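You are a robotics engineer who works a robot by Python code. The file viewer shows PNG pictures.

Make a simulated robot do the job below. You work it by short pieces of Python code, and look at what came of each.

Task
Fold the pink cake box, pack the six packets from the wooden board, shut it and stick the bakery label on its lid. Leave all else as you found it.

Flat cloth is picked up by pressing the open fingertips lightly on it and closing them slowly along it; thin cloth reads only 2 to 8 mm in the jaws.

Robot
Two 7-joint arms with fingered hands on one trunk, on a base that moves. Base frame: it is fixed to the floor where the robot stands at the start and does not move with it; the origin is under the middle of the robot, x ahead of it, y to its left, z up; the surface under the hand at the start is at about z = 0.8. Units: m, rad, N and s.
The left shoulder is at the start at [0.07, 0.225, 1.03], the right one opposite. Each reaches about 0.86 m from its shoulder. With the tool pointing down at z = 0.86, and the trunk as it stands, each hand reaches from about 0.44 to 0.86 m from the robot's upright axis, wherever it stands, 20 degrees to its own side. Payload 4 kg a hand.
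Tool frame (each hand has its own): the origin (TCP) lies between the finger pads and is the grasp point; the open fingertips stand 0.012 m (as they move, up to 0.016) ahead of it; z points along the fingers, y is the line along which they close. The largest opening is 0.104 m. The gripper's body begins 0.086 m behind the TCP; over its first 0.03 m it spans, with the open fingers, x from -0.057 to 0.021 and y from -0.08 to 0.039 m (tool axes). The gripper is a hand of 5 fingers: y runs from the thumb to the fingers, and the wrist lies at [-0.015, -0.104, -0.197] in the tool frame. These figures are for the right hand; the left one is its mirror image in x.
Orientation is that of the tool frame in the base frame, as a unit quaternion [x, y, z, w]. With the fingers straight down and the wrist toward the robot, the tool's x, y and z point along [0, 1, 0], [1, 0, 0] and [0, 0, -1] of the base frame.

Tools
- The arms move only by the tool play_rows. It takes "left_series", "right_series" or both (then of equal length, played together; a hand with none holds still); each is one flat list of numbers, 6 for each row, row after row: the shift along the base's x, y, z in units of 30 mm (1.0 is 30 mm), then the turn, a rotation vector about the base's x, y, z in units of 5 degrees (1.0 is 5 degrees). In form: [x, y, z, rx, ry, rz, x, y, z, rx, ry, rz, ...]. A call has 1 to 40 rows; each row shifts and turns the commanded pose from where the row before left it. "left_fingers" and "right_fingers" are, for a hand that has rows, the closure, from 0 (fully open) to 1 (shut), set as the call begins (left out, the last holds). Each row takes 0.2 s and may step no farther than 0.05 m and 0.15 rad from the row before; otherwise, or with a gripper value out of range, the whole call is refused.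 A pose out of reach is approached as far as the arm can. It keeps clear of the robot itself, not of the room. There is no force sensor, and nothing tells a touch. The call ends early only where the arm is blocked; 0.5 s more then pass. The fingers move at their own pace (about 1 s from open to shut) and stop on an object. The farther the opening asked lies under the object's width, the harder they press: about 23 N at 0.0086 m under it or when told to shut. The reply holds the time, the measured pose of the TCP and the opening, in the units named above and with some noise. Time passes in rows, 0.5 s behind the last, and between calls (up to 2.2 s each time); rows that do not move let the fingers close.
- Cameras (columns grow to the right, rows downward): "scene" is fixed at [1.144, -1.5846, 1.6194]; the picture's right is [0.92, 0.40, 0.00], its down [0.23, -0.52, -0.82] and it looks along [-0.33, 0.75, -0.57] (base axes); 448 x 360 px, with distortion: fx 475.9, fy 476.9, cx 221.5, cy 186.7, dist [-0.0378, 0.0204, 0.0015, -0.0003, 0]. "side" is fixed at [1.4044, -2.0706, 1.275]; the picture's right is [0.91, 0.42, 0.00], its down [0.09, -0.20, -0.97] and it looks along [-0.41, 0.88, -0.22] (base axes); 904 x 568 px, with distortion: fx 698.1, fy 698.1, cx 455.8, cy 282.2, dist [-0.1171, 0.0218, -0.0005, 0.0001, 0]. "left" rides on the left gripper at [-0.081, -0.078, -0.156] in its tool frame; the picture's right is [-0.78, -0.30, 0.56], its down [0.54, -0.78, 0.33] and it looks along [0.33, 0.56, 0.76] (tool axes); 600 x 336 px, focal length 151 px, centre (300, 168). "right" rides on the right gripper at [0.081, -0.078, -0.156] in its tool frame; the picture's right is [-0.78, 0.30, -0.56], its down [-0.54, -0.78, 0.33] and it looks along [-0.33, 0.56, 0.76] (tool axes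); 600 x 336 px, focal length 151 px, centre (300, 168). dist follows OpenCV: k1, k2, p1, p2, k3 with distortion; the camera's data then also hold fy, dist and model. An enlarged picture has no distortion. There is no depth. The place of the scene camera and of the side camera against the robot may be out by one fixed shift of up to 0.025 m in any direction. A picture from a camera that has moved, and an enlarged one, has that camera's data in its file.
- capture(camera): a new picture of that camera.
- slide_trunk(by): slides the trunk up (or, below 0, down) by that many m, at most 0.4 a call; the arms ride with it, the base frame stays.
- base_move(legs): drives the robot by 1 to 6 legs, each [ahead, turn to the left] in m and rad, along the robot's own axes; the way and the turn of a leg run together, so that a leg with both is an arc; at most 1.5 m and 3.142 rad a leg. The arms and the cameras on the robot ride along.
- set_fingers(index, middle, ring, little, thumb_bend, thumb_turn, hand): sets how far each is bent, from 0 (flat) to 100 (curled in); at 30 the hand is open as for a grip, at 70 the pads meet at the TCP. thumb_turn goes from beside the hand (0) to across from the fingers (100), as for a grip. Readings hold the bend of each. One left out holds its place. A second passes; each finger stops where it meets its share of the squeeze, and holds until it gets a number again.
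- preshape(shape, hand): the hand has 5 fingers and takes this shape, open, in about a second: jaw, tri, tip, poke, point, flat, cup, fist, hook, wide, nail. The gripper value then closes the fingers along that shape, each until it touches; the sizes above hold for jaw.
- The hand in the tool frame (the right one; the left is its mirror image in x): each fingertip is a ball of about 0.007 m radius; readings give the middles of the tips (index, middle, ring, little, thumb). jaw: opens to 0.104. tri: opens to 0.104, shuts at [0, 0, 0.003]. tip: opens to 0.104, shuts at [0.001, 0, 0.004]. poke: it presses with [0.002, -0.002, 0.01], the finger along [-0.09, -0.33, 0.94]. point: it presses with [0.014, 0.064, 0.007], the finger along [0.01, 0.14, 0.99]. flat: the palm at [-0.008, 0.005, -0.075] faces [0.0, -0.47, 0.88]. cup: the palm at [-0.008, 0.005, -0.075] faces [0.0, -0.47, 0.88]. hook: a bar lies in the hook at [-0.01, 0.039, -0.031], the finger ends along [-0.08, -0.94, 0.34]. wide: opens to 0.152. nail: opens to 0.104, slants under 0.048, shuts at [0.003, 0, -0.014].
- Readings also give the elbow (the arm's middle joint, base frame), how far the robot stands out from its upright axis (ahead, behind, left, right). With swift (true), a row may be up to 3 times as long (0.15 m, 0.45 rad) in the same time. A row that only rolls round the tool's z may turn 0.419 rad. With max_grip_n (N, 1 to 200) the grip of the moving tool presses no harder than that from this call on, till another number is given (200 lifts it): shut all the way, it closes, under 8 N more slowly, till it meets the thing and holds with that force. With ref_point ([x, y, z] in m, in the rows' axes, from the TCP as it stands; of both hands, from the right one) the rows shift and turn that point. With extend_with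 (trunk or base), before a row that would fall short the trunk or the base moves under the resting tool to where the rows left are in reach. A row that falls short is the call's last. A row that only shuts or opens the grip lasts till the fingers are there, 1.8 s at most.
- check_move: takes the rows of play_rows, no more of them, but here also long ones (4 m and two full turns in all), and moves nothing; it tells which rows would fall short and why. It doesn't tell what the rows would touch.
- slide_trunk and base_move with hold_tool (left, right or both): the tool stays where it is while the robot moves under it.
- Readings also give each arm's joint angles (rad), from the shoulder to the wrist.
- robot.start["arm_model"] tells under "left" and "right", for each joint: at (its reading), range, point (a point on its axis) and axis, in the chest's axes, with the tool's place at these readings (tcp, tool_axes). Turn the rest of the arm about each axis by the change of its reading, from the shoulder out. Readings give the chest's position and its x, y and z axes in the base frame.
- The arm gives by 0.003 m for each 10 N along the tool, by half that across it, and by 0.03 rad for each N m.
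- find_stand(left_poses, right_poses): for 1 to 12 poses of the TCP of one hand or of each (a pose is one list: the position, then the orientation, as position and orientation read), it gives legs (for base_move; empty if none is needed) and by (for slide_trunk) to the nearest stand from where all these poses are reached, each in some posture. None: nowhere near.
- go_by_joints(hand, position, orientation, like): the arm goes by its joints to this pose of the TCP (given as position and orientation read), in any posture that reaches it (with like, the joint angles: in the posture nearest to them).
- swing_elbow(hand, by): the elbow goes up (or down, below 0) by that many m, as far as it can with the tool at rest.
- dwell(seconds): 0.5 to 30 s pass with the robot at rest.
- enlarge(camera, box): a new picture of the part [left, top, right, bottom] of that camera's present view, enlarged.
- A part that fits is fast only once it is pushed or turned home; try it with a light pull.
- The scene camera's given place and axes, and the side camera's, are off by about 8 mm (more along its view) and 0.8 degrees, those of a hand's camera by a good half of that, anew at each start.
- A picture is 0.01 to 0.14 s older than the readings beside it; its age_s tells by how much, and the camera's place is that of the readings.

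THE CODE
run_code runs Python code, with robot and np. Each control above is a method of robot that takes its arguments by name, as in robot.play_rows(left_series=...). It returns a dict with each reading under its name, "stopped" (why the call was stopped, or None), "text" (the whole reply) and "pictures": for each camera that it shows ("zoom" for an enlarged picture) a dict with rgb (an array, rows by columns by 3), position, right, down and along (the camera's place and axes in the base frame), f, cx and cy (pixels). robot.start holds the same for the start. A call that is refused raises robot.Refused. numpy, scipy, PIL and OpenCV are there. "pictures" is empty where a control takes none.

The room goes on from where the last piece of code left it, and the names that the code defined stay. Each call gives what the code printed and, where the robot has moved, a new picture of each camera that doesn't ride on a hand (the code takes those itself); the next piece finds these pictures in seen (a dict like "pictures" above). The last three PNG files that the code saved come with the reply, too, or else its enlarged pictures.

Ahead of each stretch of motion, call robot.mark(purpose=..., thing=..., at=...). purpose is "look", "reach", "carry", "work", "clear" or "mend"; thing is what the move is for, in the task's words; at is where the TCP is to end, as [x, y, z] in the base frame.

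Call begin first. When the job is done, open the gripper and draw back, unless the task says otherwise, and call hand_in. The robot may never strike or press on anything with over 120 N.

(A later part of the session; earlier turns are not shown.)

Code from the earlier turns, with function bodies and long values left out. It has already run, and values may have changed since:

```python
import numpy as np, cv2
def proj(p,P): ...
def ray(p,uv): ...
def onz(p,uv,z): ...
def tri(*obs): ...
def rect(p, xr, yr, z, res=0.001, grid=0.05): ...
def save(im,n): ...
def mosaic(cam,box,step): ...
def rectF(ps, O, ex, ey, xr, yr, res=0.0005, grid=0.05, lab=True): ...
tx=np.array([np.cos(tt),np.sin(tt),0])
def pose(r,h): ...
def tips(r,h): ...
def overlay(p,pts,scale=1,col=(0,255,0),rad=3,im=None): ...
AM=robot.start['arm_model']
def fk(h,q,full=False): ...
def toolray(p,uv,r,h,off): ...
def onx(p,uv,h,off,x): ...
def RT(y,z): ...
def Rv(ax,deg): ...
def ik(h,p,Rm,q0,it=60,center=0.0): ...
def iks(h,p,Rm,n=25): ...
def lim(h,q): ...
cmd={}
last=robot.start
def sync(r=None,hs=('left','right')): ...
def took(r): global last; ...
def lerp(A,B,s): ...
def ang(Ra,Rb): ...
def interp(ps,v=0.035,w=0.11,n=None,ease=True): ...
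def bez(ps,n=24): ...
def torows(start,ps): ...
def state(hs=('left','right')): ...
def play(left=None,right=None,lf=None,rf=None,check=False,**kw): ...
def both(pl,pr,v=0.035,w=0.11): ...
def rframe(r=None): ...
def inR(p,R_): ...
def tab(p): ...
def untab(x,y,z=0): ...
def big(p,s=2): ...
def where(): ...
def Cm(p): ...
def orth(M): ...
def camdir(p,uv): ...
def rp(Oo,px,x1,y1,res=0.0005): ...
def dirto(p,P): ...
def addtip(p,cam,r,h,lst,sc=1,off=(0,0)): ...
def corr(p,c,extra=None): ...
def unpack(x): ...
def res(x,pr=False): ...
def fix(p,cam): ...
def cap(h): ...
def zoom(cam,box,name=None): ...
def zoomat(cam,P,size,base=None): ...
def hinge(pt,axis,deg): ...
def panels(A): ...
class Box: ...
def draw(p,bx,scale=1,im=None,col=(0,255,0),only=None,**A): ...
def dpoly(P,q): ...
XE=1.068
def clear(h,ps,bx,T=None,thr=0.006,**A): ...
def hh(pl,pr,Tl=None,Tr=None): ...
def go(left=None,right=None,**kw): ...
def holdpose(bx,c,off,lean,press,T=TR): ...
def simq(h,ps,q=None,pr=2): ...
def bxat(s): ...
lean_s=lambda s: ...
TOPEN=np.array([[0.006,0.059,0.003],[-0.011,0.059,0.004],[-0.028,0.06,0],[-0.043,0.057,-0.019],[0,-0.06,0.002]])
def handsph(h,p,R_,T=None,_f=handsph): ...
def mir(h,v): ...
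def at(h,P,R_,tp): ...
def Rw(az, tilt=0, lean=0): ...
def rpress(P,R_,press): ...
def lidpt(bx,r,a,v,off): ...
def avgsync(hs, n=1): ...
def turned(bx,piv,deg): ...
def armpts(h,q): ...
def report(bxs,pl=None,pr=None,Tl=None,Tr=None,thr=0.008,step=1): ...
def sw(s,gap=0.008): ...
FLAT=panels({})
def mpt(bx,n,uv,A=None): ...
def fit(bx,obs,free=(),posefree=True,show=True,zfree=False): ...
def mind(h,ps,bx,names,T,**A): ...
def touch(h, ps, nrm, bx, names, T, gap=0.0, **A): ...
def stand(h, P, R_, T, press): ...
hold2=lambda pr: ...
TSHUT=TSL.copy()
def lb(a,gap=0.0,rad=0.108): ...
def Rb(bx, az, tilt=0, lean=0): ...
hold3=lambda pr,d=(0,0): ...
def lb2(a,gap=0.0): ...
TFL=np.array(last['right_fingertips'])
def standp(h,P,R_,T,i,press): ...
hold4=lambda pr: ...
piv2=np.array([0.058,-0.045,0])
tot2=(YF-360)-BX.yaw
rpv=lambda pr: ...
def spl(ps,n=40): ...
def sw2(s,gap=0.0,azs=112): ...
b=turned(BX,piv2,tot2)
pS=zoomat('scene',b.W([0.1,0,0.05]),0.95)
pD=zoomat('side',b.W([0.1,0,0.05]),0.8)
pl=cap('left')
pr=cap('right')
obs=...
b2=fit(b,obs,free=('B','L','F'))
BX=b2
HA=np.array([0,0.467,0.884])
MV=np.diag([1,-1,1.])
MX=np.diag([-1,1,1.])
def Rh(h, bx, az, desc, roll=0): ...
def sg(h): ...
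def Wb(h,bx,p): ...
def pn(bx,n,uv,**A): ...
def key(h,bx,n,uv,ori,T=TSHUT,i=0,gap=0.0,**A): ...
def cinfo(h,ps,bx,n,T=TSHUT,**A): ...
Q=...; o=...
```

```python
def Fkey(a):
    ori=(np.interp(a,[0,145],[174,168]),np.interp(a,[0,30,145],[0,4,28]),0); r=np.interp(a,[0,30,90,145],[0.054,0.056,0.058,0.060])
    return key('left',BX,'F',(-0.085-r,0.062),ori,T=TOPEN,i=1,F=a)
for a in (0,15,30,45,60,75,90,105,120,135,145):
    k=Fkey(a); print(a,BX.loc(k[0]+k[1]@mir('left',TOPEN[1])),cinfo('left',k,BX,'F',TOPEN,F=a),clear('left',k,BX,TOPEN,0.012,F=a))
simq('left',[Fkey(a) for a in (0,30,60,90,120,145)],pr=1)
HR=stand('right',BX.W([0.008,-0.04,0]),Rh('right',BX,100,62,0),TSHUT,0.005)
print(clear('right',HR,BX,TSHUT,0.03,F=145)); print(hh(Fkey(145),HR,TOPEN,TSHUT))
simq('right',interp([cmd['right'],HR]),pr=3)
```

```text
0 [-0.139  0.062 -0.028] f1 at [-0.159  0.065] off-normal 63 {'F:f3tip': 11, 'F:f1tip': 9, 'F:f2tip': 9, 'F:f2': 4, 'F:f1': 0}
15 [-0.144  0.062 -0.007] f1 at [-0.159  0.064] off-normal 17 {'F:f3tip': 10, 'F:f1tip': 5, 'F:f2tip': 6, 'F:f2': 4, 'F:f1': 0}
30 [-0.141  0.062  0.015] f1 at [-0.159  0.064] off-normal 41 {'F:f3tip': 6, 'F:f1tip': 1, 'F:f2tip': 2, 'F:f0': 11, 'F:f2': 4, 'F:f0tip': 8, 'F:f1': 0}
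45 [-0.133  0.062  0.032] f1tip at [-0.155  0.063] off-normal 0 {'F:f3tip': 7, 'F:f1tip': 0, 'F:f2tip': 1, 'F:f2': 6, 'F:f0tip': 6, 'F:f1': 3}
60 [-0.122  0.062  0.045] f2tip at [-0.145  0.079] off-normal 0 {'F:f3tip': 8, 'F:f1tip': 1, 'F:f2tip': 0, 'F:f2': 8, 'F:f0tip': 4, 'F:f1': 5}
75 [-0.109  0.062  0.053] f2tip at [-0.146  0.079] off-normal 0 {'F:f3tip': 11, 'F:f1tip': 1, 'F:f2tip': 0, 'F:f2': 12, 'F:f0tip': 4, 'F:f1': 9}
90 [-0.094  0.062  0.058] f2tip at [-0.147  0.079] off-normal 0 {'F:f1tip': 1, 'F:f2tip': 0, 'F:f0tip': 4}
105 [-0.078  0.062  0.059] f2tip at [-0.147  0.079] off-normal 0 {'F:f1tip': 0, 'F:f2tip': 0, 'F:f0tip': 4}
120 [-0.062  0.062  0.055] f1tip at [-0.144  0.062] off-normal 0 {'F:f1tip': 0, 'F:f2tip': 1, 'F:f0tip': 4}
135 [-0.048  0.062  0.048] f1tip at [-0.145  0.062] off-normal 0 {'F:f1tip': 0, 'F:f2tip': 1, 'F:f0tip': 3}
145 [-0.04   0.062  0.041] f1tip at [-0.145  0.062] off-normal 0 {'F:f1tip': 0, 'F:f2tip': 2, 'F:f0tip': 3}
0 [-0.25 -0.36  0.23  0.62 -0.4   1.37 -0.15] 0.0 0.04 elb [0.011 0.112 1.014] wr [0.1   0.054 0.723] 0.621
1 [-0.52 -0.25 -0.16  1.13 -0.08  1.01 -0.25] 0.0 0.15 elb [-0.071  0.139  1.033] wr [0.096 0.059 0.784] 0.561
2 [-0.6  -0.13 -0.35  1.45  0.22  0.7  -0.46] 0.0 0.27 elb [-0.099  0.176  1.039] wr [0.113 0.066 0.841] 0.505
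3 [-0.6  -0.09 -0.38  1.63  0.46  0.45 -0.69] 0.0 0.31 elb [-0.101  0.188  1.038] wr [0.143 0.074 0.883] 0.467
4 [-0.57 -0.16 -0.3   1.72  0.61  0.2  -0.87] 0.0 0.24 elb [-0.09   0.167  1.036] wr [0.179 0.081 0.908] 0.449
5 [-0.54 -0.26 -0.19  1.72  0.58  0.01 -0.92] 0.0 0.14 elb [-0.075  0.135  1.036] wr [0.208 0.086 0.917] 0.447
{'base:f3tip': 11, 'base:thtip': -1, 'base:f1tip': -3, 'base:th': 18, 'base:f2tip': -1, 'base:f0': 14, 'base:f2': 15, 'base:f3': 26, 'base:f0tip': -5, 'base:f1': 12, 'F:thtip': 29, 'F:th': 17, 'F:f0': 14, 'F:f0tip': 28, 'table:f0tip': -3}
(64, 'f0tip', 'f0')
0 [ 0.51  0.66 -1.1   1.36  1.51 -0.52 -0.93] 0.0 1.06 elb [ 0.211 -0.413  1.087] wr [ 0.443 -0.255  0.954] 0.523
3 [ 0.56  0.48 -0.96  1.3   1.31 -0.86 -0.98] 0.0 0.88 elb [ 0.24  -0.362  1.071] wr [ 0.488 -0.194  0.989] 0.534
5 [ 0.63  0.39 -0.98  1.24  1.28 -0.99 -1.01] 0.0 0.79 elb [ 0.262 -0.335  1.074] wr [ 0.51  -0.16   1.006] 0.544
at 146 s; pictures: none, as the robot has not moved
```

```python
VF=0.075
def Fkey(a):
    ori=(np.interp(a,[0,145],[166,165]),np.interp(a,[0,30,145],[9,11,28]),0); r=np.interp(a,[0,30,90,145],[0.054,0.056,0.058,0.060])
    return key('left',BX,'F',(-0.085-r,VF),ori,T=TOPEN,i=1,F=a)
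def sh(ps,d,bx=None): return (ps[0]+(bx or BX).R@np.array(d,float),ps[1])
def tipat(h,p,ori,T=TSHUT,i=0): return at(h,Wb(h,BX,p),Rh(h,BX,*ori),T[i])
HR=stand('right',BX.W([0.010,-0.035,0]),Rh('right',BX,100,62,0),TSHUT,0.006)
HRu=sh(HR,[0,0,0.035])
L0=cmd['left']; R0=cmd['right']
L1=tipat('left',(-0.205,0.215,-0.035),(146,38,0))
pl1,pr1=both(bez([L0,sh(L0,[-0.045,0.005,-0.003]),L1]),bez([R0,sh(R0,[-0.008,0,0.05]),HRu]))
report(BX,pl1,pr1,TSHUT,TFL,thr=0.012)
Lm=tipat('left',(-0.20,0.12,-0.052),(160,14,0),TOPEN,1); Lu=tipat('left',(-0.139,VF,-0.052),(166,9,0),TOPEN,1); Lu2=tipat('left',(-0.139,VF,-0.02),(166,9,0),TOPEN,1)
pl2=interp(bez([L1,sh(Lm,[-0.02,0.01,0]),Lm,sh(Lu,[0,0,-0.005]),Lu]),0.03,0.1)
print(BX.loc(L1[0]+L1[1]@mir('left',TOPEN[1])))
report(BX,pl2,interp([HRu,HR],n=len(pl2)),TOPEN,TSHUT,thr=0.015)
for a in (0,15,30,45,60,90,120,145):
    k=Fkey(a); print(a,BX.loc(k[0]+k[1]@mir('left',TOPEN[1])),cinfo('left',k,BX,'F',TOPEN,F=a),clear('left',k,BX,TOPEN,0.012,F=a))
play(pl1+pl2+[Fkey(a) for a in range(0,146,29)],pr1,check=True);
```

```text
0 LR 292  l(lim 0.69) I1:f2=12 I1:f3=12 r(lim 1.09) base:f1tip=10
1 LR 282  l(lim 0.66)  r(lim 1.03) 
2 LR 271  l(lim 0.65)  r(lim 1.04) 
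3 LR 261  l(lim 0.58)  r(lim 1.01) 
4 LR 251  l(lim 0.48)  r(lim 0.93) 
5 LR 247  l(lim 0.45)  r(lim 0.89) 
[-0.152  0.202 -0.012]
0 LR 260  l(lim 0.41) eF1:f3tip=14 eF1:f1tip=2 eF1:f2tip=3 eF1:f2=12 eF1:f0tip=12 eF1:f1=8 r(lim 0.90) 
1 LR 257  l(lim 0.40) eF1:f1tip=11 eF1:f2tip=10 eF1:f1=13 r(lim 0.90) 
2 LR 254  l(lim 0.41)  r(lim 0.89) 
3 LR 250  l(lim 0.31)  r(lim 0.88) base:f0tip=13
4 LR 242  l(lim 0.25)  r(lim 0.87) base:thtip=13 base:f1tip=11 base:f2tip=13 base:f0tip=9 table:f0tip=12
5 LR 226  l(lim 0.20)  r(lim 0.86) base:thtip=9 base:f1tip=7 base:f2tip=9 base:f0tip=5 table:f0tip=7
6 LR 203  l(lim 0.17)  r(lim 0.85) base:thtip=4 base:f1tip=2 base:f2tip=4 base:f0tip=0 table:f0tip=3
7 LR 178  l(lim 0.14)  r(lim 0.84) base:f3tip=12 base:thtip=0 base:f1tip=-2 base:f2tip=0 base:f0tip=-4 base:f1=14 table:f0tip=-2
8 LR 165  l(lim 0.14) F:f1=14 r(lim 0.83) base:f3tip=10 base:thtip=-2 base:f1tip=-4 base:f2tip=-2 base:f0=13 base:f2=14 base:f0tip=-6 base:f1=11 table:f0tip=-4
0 [-0.139  0.075 -0.037] f1 at [-0.159  0.081] off-normal 24 {'F:f2': 5, 'F:f1': 0}
15 [-0.145  0.075 -0.011] f1 at [-0.159  0.079] off-normal 2 {'F:f3tip': 9, 'F:f1tip': 7, 'F:f2tip': 7, 'F:f2': 2, 'F:f1': 0}
30 [-0.143  0.075  0.011] f1 at [-0.159  0.078] off-normal 31 {'F:f3tip': 5, 'F:f1tip': 3, 'F:f2tip': 3, 'F:f2': 2, 'F:f1': 0}
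45 [-0.135  0.075  0.03 ] f2tip at [-0.155  0.094] off-normal 0 {'F:f3tip': 3, 'F:f1tip': 1, 'F:f2tip': 0, 'F:f2': 3, 'F:f0tip': 9, 'F:f1': 2}
60 [-0.123  0.075  0.044] f2tip at [-0.144  0.092] off-normal 0 {'F:f3tip': 5, 'F:f1tip': 1, 'F:f2tip': 0, 'F:f2': 6, 'F:f0tip': 7, 'F:f1': 5}
90 [-0.095  0.075  0.058] f2tip at [-0.147  0.092] off-normal 0 {'F:f3tip': 11, 'F:f1tip': 2, 'F:f2tip': 0, 'F:f0tip': 7}
120 [-0.063  0.075  0.055] f2tip at [-0.149  0.092] off-normal 0 {'F:f1tip': 0, 'F:f2tip': 0, 'F:f0tip': 5}
145 [-0.04   0.075  0.041] f1tip at [-0.145  0.075] off-normal 0 {'F:f1tip': 0, 'F:f2tip': 1, 'F:f0tip': 4}
21 rows: every row is in reach
left fingertips at the last pose, as now bent (base frame): [[0.909, -0.781, 0.806], [0.891, -0.789, 0.809], [0.889, -0.807, 0.811], [0.883, -0.821, 0.823], [0.898, -0.781, 0.816]]
right fingertips at the last pose, as now bent (base frame): [[0.808, -0.734, 0.864], [0.783, -0.732, 0.859], [0.767, -0.715, 0.865], [0.758, -0.684, 0.877], [0.851, -0.713, 0.887]]
at 146 s; pictures: scene, side
```

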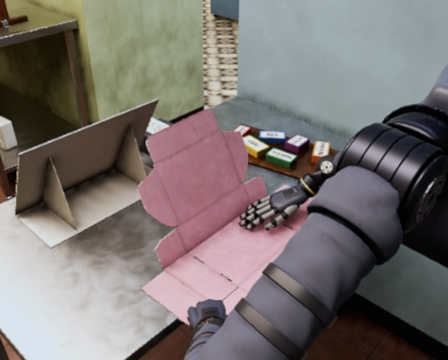

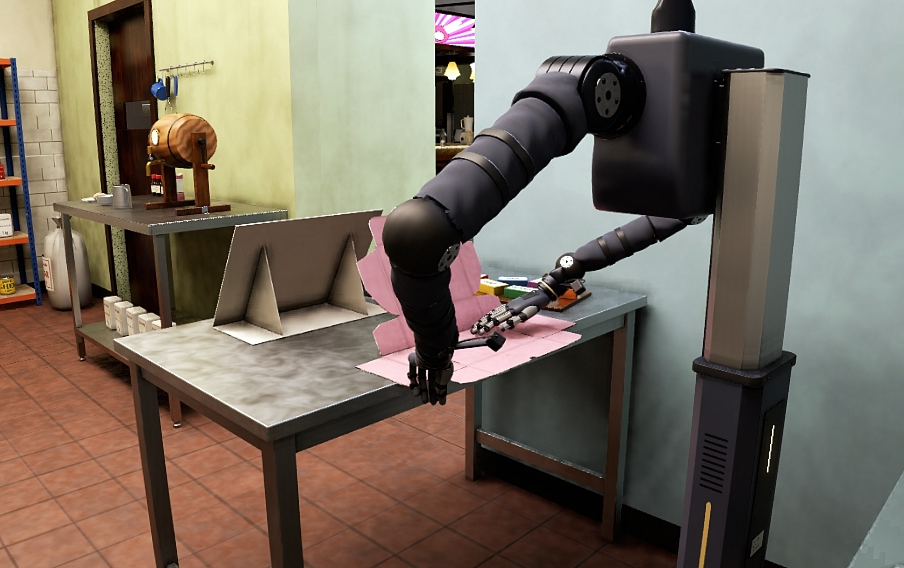

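```python
L1=tipat('left',(-0.215,0.215,-0.038),(146,38,0))
pl1,pr1=both(bez([L0,sh(L0,[-0.045,0.005,-0.003]),L1]),bez([R0,sh(R0,[-0.008,0,0.05]),HRu]))
pl2=interp(bez([L1,sh(Lm,[-0.02,0.01,0]),Lm,sh(Lu,[0,0,-0.005]),Lu]),0.03,0.1)
robot.mark(purpose='reach',thing='front wall of the cake box, the right hand holding its base',at=Lu[0].tolist())
r=go(pl1,pr1)
if r and not r['stopped']:
    took(robot.preshape(shape='jaw',hand='right'))
    r=go(pl2,interp([HRu,HR],n=len(pl2)),lf=0.0,rf=1.0)
def look(bx=None,P=(0.05,0,0.05),sz=(0.75,0.7),hands=('left','right'),**A):
    global pS,pD,pl,pr
    bx=bx or BX
    pS=zoomat('scene',bx.W(P),sz[0]); pD=zoomat('side',bx.W(P),sz[1]); pl=cap('left'); pr=cap('right')
    save(draw(pS,bx,2.5,**A),'a'); save(draw(pD,bx,1.3,**A),'b'); save(np.vstack([draw(pl,bx,2,**A),draw(pr,bx,2,**A)]),'c')
look()
for h in cmd: print(h,BX.loc(tips(last,h)),last[h+'_bend'])
```

```text
6 rows: every row is in reach
left fingertips at the last pose, as now bent (base frame): [[0.981, -0.96, 0.76], [0.962, -0.962, 0.761], [0.954, -0.978, 0.765], [0.942, -0.987, 0.777], [0.97, -0.956, 0.769]]
right fingertips at the last pose, as now bent (base frame): [[0.808, -0.734, 0.864], [0.783, -0.732, 0.859], [0.767, -0.715, 0.865], [0.758, -0.684, 0.877], [0.851, -0.713, 0.887]]
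left pos [ 0.974 -0.961  0.764] err mm [-0.7 -1.8 -2.8] rot [-0.  0. -0.] w 0.0 q [-0.73  0.49 -0.2   1.8  -0.9   0.19  1.05] elb [ 1.263 -1.265  1.089]
right pos [ 0.841 -0.642  0.842] err mm [-0.7  1.6 -0.8] rot [ 0.5 -0.1 -0. ] w 0.0001 q [ 0.9   0.5  -1.39  1.32  1.52 -0.79 -0.87] elb [ 1.147 -0.423  1.137]
9 rows: every row is in reach
left fingertips at the last pose, as now bent (base frame): [[0.991, -0.803, 0.697], [0.975, -0.812, 0.703], [0.974, -0.83, 0.703], [0.97, -0.847, 0.713], [0.983, -0.805, 0.709]]
right fingertips at the last pose, as now bent (base frame): [[0.819, -0.699, 0.803], [0.801, -0.696, 0.802], [0.786, -0.689, 0.808], [0.774, -0.676, 0.827], [0.872, -0.599, 0.802]]
left pos [ 0.986 -0.807  0.7  ] err mm [-1.  -0.9 -4.3] rot [ 0.3  0.1 -0.2] w 0.0988 q [-0.2   0.12 -0.92  0.85  0.82  1.17 -0.5 ] elb [ 1.187 -1.1    0.995]
right pos [ 0.839 -0.646  0.813] err mm [-3.1 -2.3  5.5] rot [ 0.4  0.3 -0.1] w 0.0642 q [ 0.85  0.45 -1.38  1.23  1.54 -0.76 -0.95] elb [ 1.145 -0.435  1.122]
left [[-0.144  0.06  -0.057]
 [-0.138  0.076 -0.056]
 [-0.137  0.093 -0.053]
 [-0.15   0.112 -0.048]
 [-0.212  0.083 -0.15 ]] [30.0, 30.0, 30.0, 33.0, 33.0, 97.0]
right [[ 0.014  0.022  0.008]
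 [ 0.026 -0.008  0.007]
 [ 0.04  -0.025  0.011]
 [ 0.053 -0.033  0.024]
 [ 0.002 -0.07   0.009]] [32.0, 54.0, 65.0, 70.0, 49.0, 99.0]
at 154 s; pictures: scene, side, a.png, b.png, c.png
```

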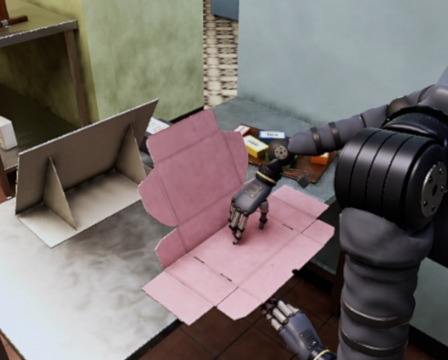

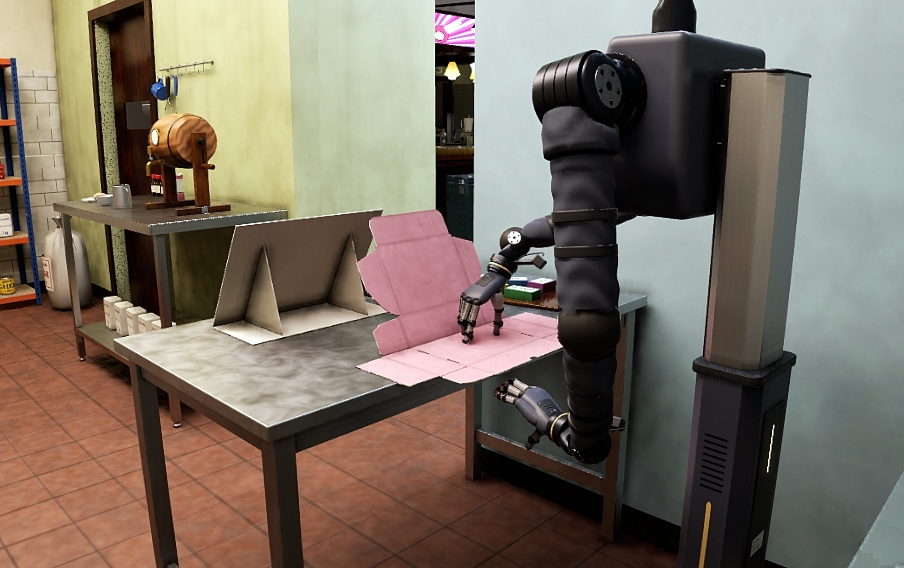

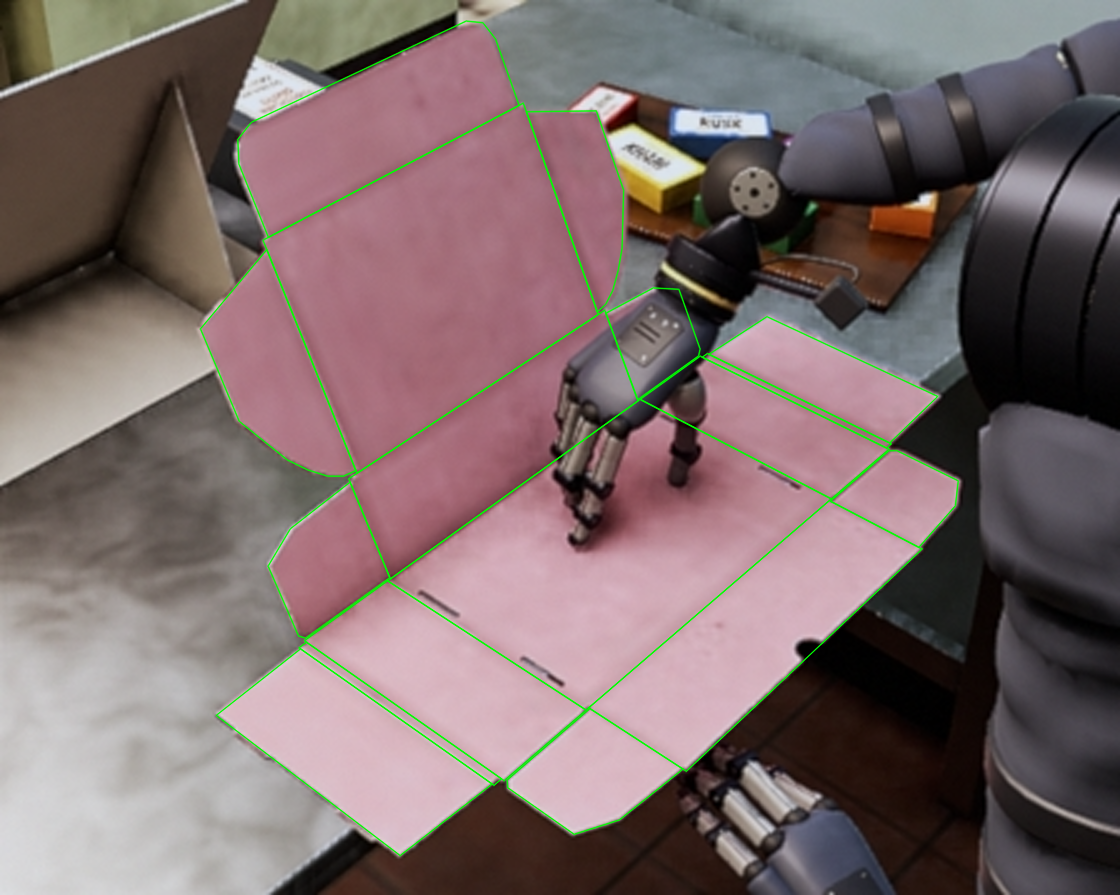

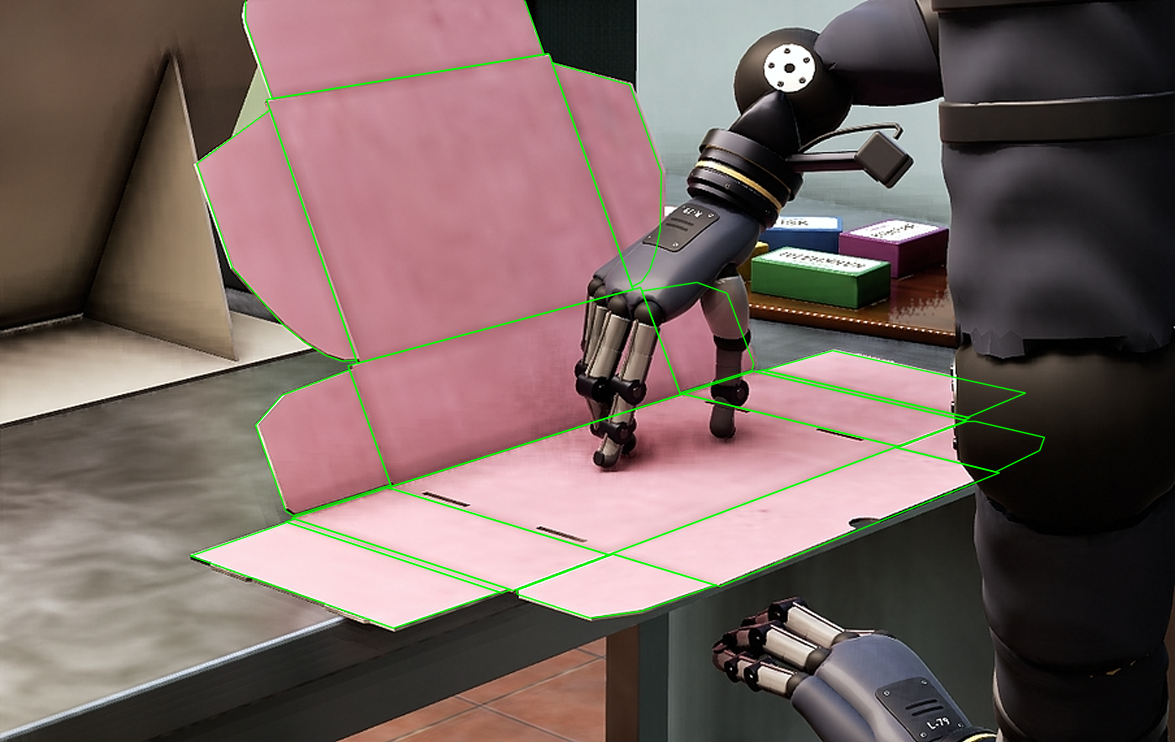

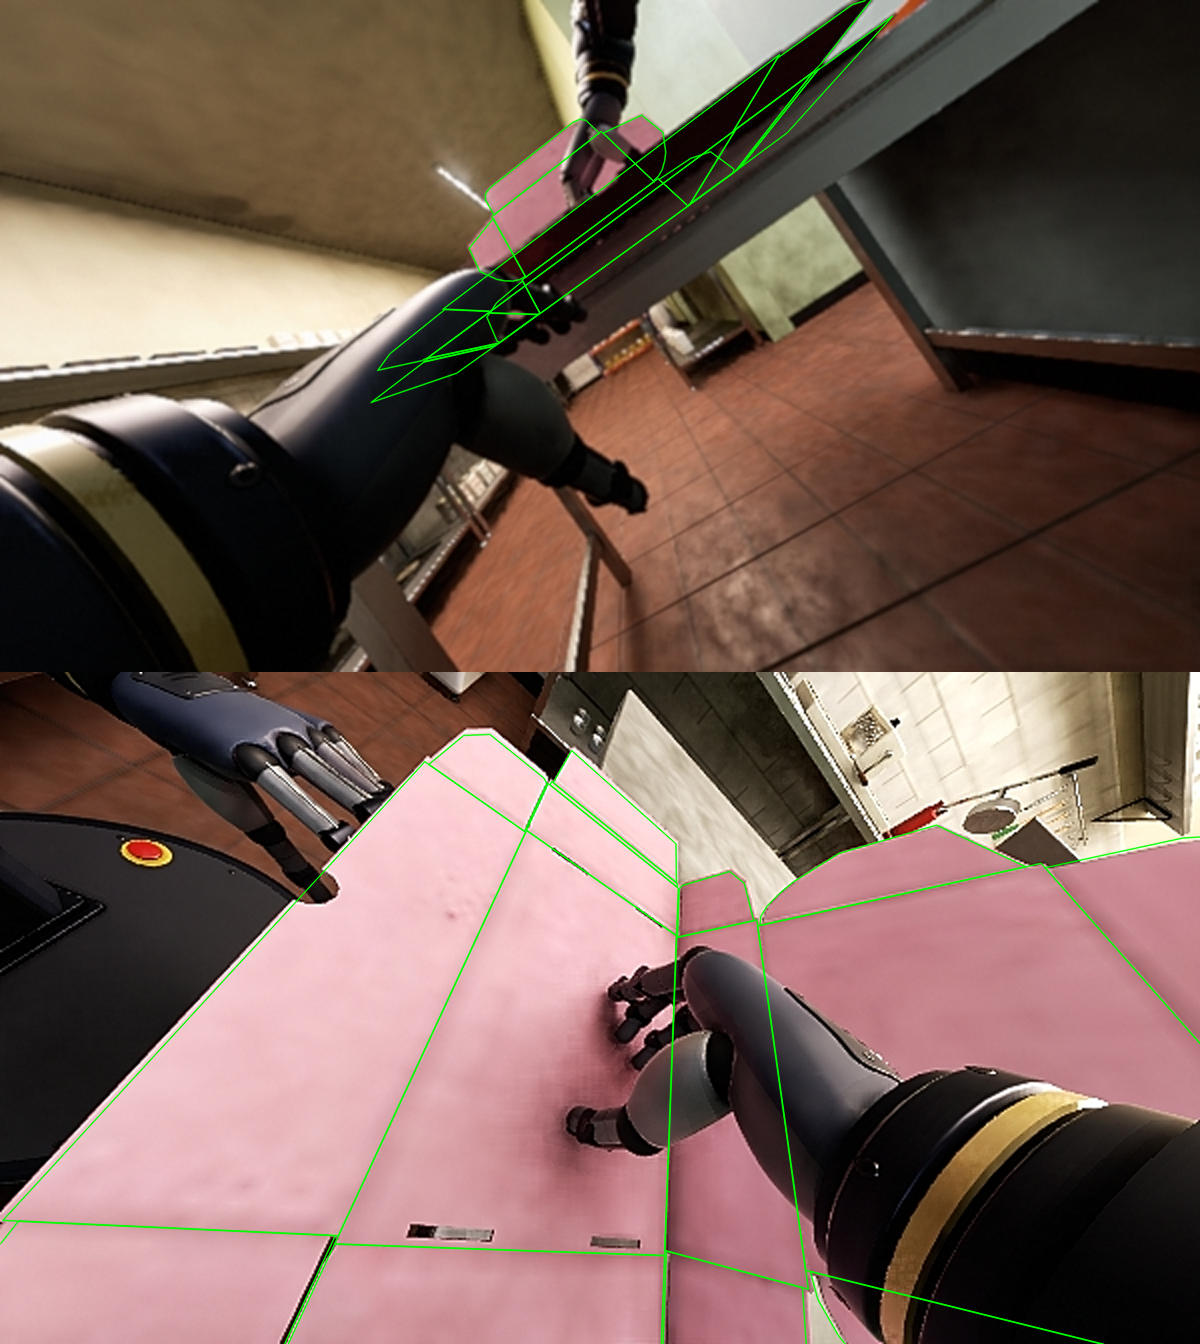

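```python
ks=[cmd['left'],tipat('left',(-0.140,VF,-0.015),(166,10,0),TOPEN,1),tipat('left',(-0.140,VF,0.012),(166,11,0),TOPEN,1)]+[Fkey(a) for a in (45,60,75,90,105,120,132,142)]
pF=interp(spl(ks),0.018,0.1)
robot.mark(purpose='work',thing='fold the front wall of the cake box',at=pF[-1][0].tolist())
r=go(pF)
BX.A['F']=142
look()
for h in cmd: print(h,BX.loc(tips(last,h)),last[h+'_bend'])
```

```text
12 rows: every row is in reach
left fingertips at the last pose, as now bent (base frame): [[0.866, -0.753, 0.842], [0.856, -0.766, 0.842], [0.848, -0.782, 0.846], [0.852, -0.802, 0.856], [0.945, -0.81, 0.776]]
left pos [ 0.904 -0.786  0.815] err mm [-0.4 -2.4  0.5] rot [0.6 0.4 0.1] w 0.0992 q [-0.39  0.19 -0.55  1.74  1.72  0.38 -1.65] elb [ 1.233 -1.144  1.012]
left [[-0.049  0.062  0.044]
 [-0.042  0.076  0.048]
 [-0.041  0.094  0.048]
 [-0.05   0.113  0.059]
 [-0.142  0.093 -0.023]] [30.0, 28.0, 30.0, 33.0, 33.0, 97.0]
right [[ 0.012  0.013  0.006]
 [ 0.018 -0.037  0.011]
 [ 0.041 -0.013  0.012]
 [ 0.054 -0.014  0.024]
 [ 0.007 -0.03   0.017]] [40.0, 73.0, 58.0, 58.0, 86.0, 100.0]
at 157 s; pictures: scene, side, a.png, b.png, c.png
```

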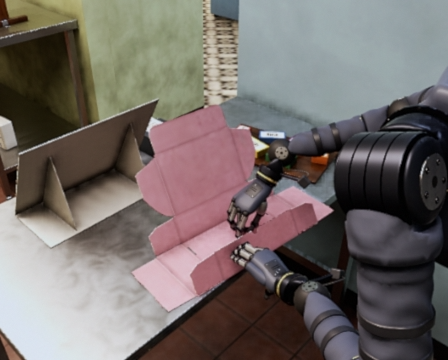

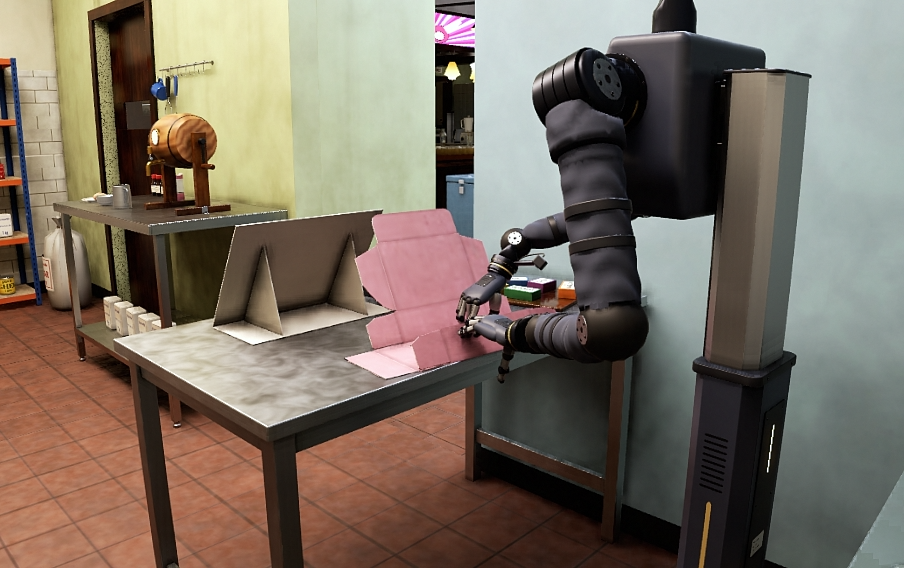

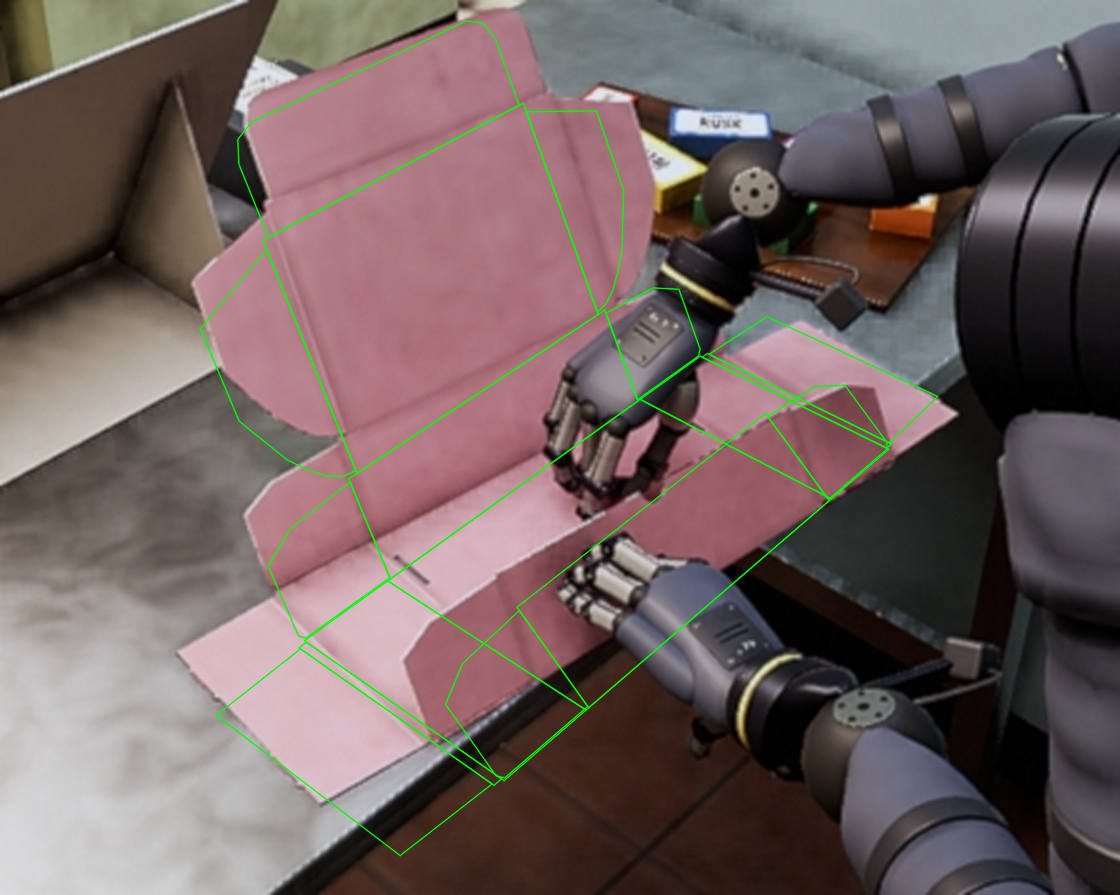

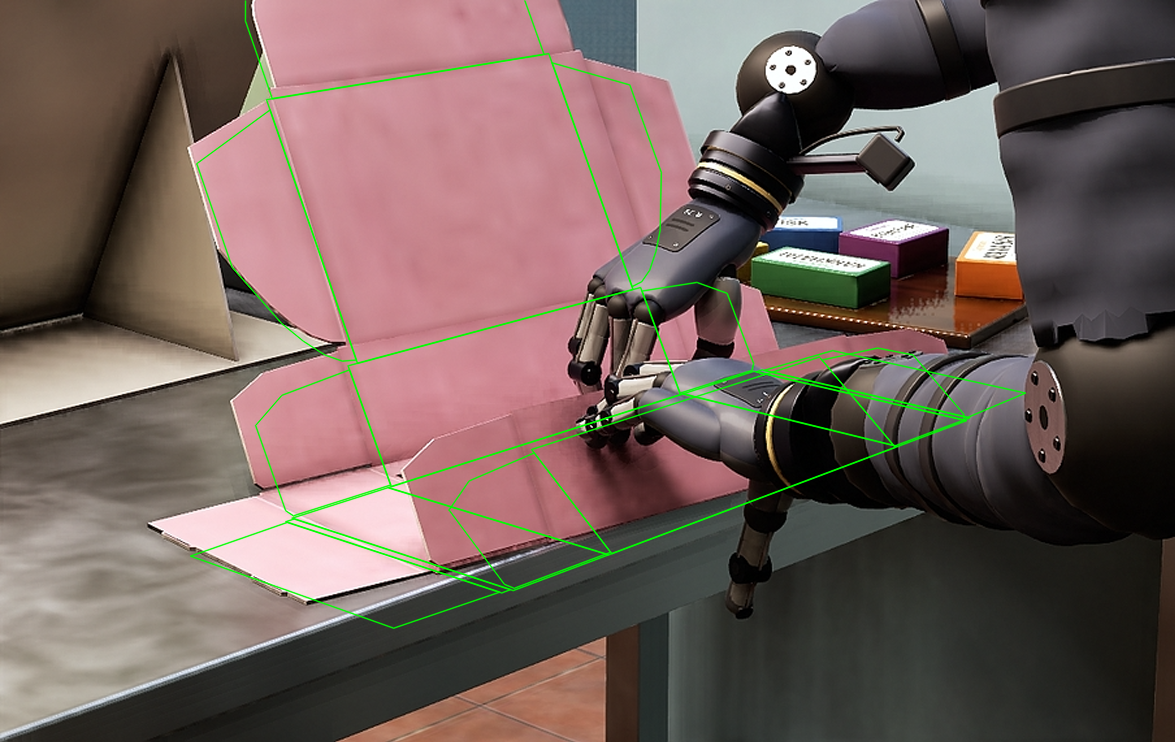

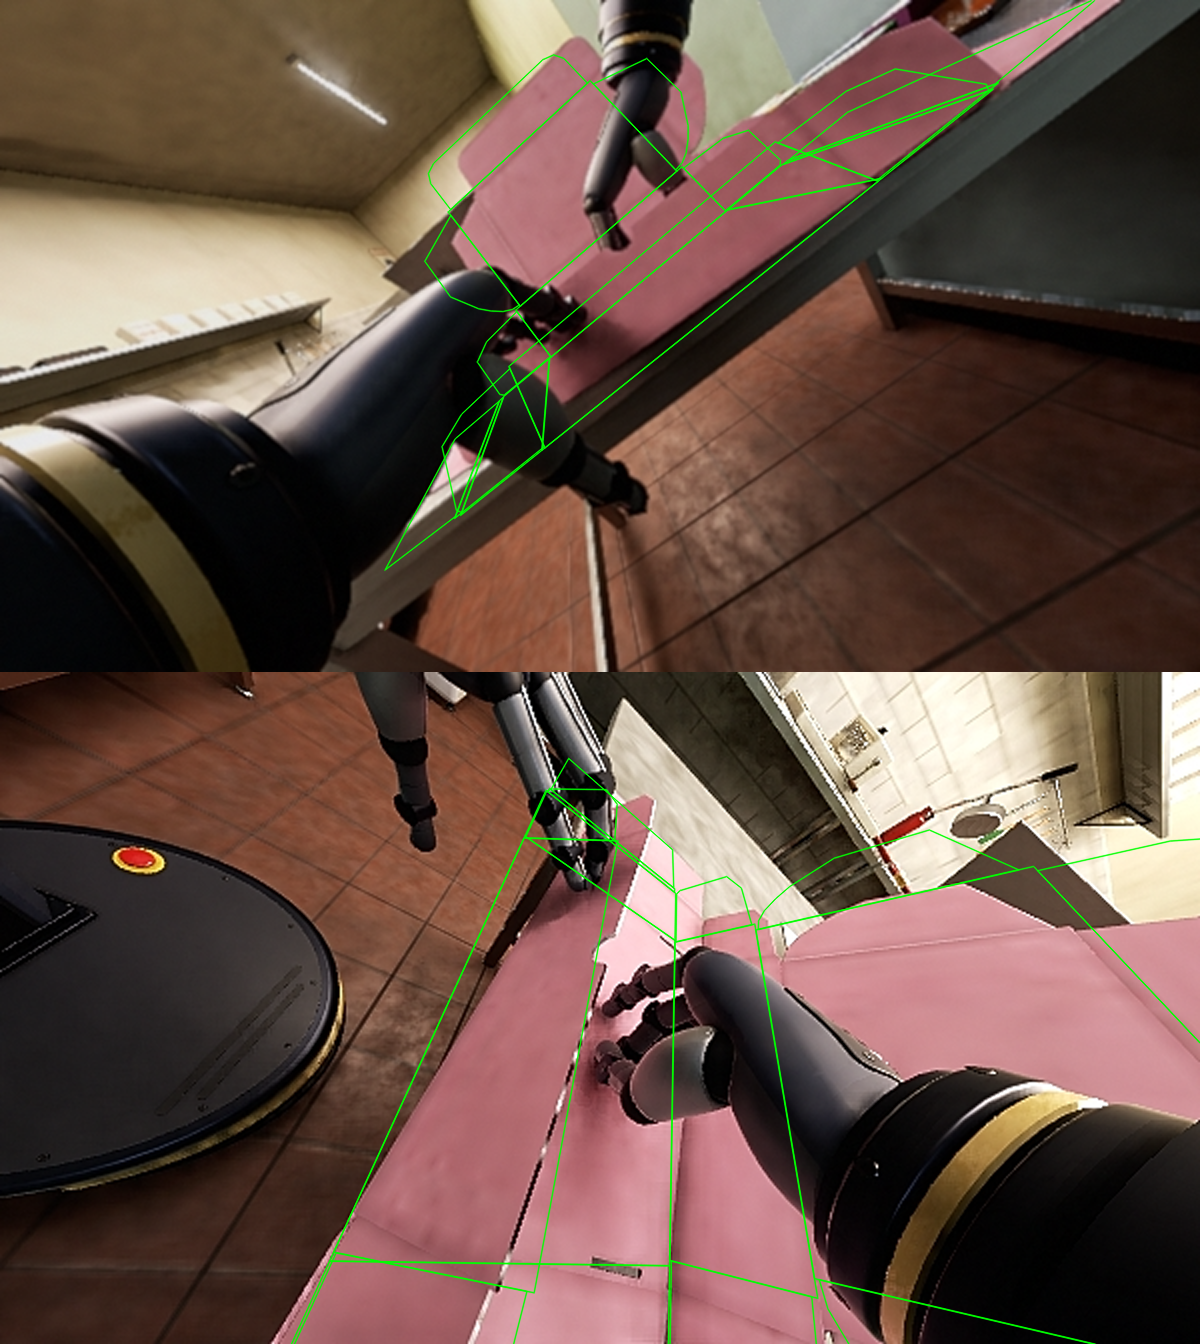

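```python
obs=[(pS,2.5,(177,653),'I1',(.078,.285)),(pS,2.5,(322,803),'I1',(-.078,.285)),(pS,2.5,(192,284),'W1',(.294,.188)),(pS,2.5,(244,514),'eB1',(.1405,.209)),(pS,2.5,(404,659),'eF1',(-.1405,.209)),(pS,2.5,(412,570),'base',(.0446,.1266)),(pS,2.5,(959,413),'I2',(-.078,-.285)),(pS,2.5,(805,321),'I2',(.078,-.285)),(pS,2.5,(497,573),'F',(-.1595,.13)),(pS,2.5,(873,389),'eF2',(-.1405,-.209)),
(pD,1.3,(148,523),'I1',(.078,.285)),(pD,1.3,(306,602),'I1',(-.078,.285)),(pD,1.3,(188,146),'W1',(.294,.188)),(pD,1.3,(230,401),'eB1',(.1405,.209)),(pD,1.3,(402,471),'eF1',(-.1405,.209)),(pr,2,(617,597),'base',(-.0446,-.1266))]
BX0=BX
BX=fit(BX,obs,free=('B','L','F'))
def edges(bx=None):
    bx=bx or BX
    print('table edge u:',[(v,round((XE-bx.W([0,v,0])@tx)/(bx.R[:,0]@tx),3)) for v in (-.285,-.2,-.13,0,.13,.2,.285)])
edges()
save(draw(pS,BX,2.5),'a'); save(draw(pD,BX,1.3),'b'); save(np.vstack([draw(pl,BX,2),draw(pr,BX,2)]),'c')
for h in cmd: print(h,BX.loc(tips(last,h)),(pose(last,h)[0]-cmd[h][0])*1000)
print(last['text'])
```

```text
box [ 0.998 -0.364] yaw -186.7 {'B': 60.2, 'L': 2.1, 'F': 120.3} res [ 0.9  0.5  2.4  0.3  1.5  0.2  1.8  3.3  0.5  1.   0.5  0.7  1.5  0.3  0.5 69.7]
table edge u: [(-0.285, np.float64(-0.037)), (-0.2, np.float64(-0.047)), (-0.13, np.float64(-0.056)), (0, np.float64(-0.071)), (0.13, np.float64(-0.086)), (0.2, np.float64(-0.094)), (0.285, np.float64(-0.104))]
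left [[-0.076  0.056  0.044]
 [-0.07   0.071  0.048]
 [-0.072  0.089  0.048]
 [-0.084  0.107  0.059]
 [-0.172  0.073 -0.023]] [-0.448 -2.396  0.472]
right [[-0.008  0.016  0.006]
 [ 0.005 -0.032  0.011]
 [ 0.024 -0.005  0.012]
 [ 0.038 -0.004  0.024]
 [-0.007 -0.027  0.017]] [-2.892 -4.335  5.21 ]
t: 157.0
left_position: [0.9045, -0.7863, 0.8149]
left_orientation: [-0.459, 0.835, 0.267, -0.144]
left_gripper_width: 0.0992
left_shape: jaw
left_bend: [30.0, 28.0, 30.0, 33.0, 33.0, 97.0]
left_fingertips: [[-0.0061, 0.0574, 0.0033], [0.0097, 0.063, 0.0021], [0.0274, 0.0602, -0.0003], [0.0432, 0.0549, -0.0173], [0.0006, -0.061, 0.0014]]
left_joint angles: [-0.391, 0.188, -0.548, 1.744, 1.716, 0.38, -1.653]
left_elbow: [1.2334, -1.1444, 1.0121]
right_position: [0.8389, -0.6484, 0.813]
right_orientation: [0.971, -0.24, -0.006, 0.006]
right_gripper_width: 0.033
right_shape: jaw
right_bend: [40.0, 73.0, 58.0, 58.0, 86.0, 100.0]
right_fingertips: [[0.0051, 0.0442, 0.0063], [-0.0099, -0.0037, 0.0002], [-0.0276, 0.0234, 0.0003], [-0.0414, 0.0251, -0.0116], [0.0024, 0.0014, -0.0054]]
right_joint angles: [0.846, 0.45, -1.374, 1.229, 1.553, -0.757, -0.969]
right_elbow: [1.1465, -0.4385, 1.1217]
left joints allow a turn about the tool's z of: [1.92, -0.698]
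trunk travel left (down, up): [-0.815, 0.125]
robot x, y, heading: [1.2966, -0.8752, 2.77]
stands out: [0.574, 0.27, 0.346, 0.425]
chest position: [1.2988, -0.8769, 1.3196]
chest axes: [[-0.9308, 0.3656, 0.0014], [-0.3656, -0.9308, -0.0012], [0.0009, -0.0016, 1.0]]
at 157 s; pictures: a.png, b.png, c.png
```

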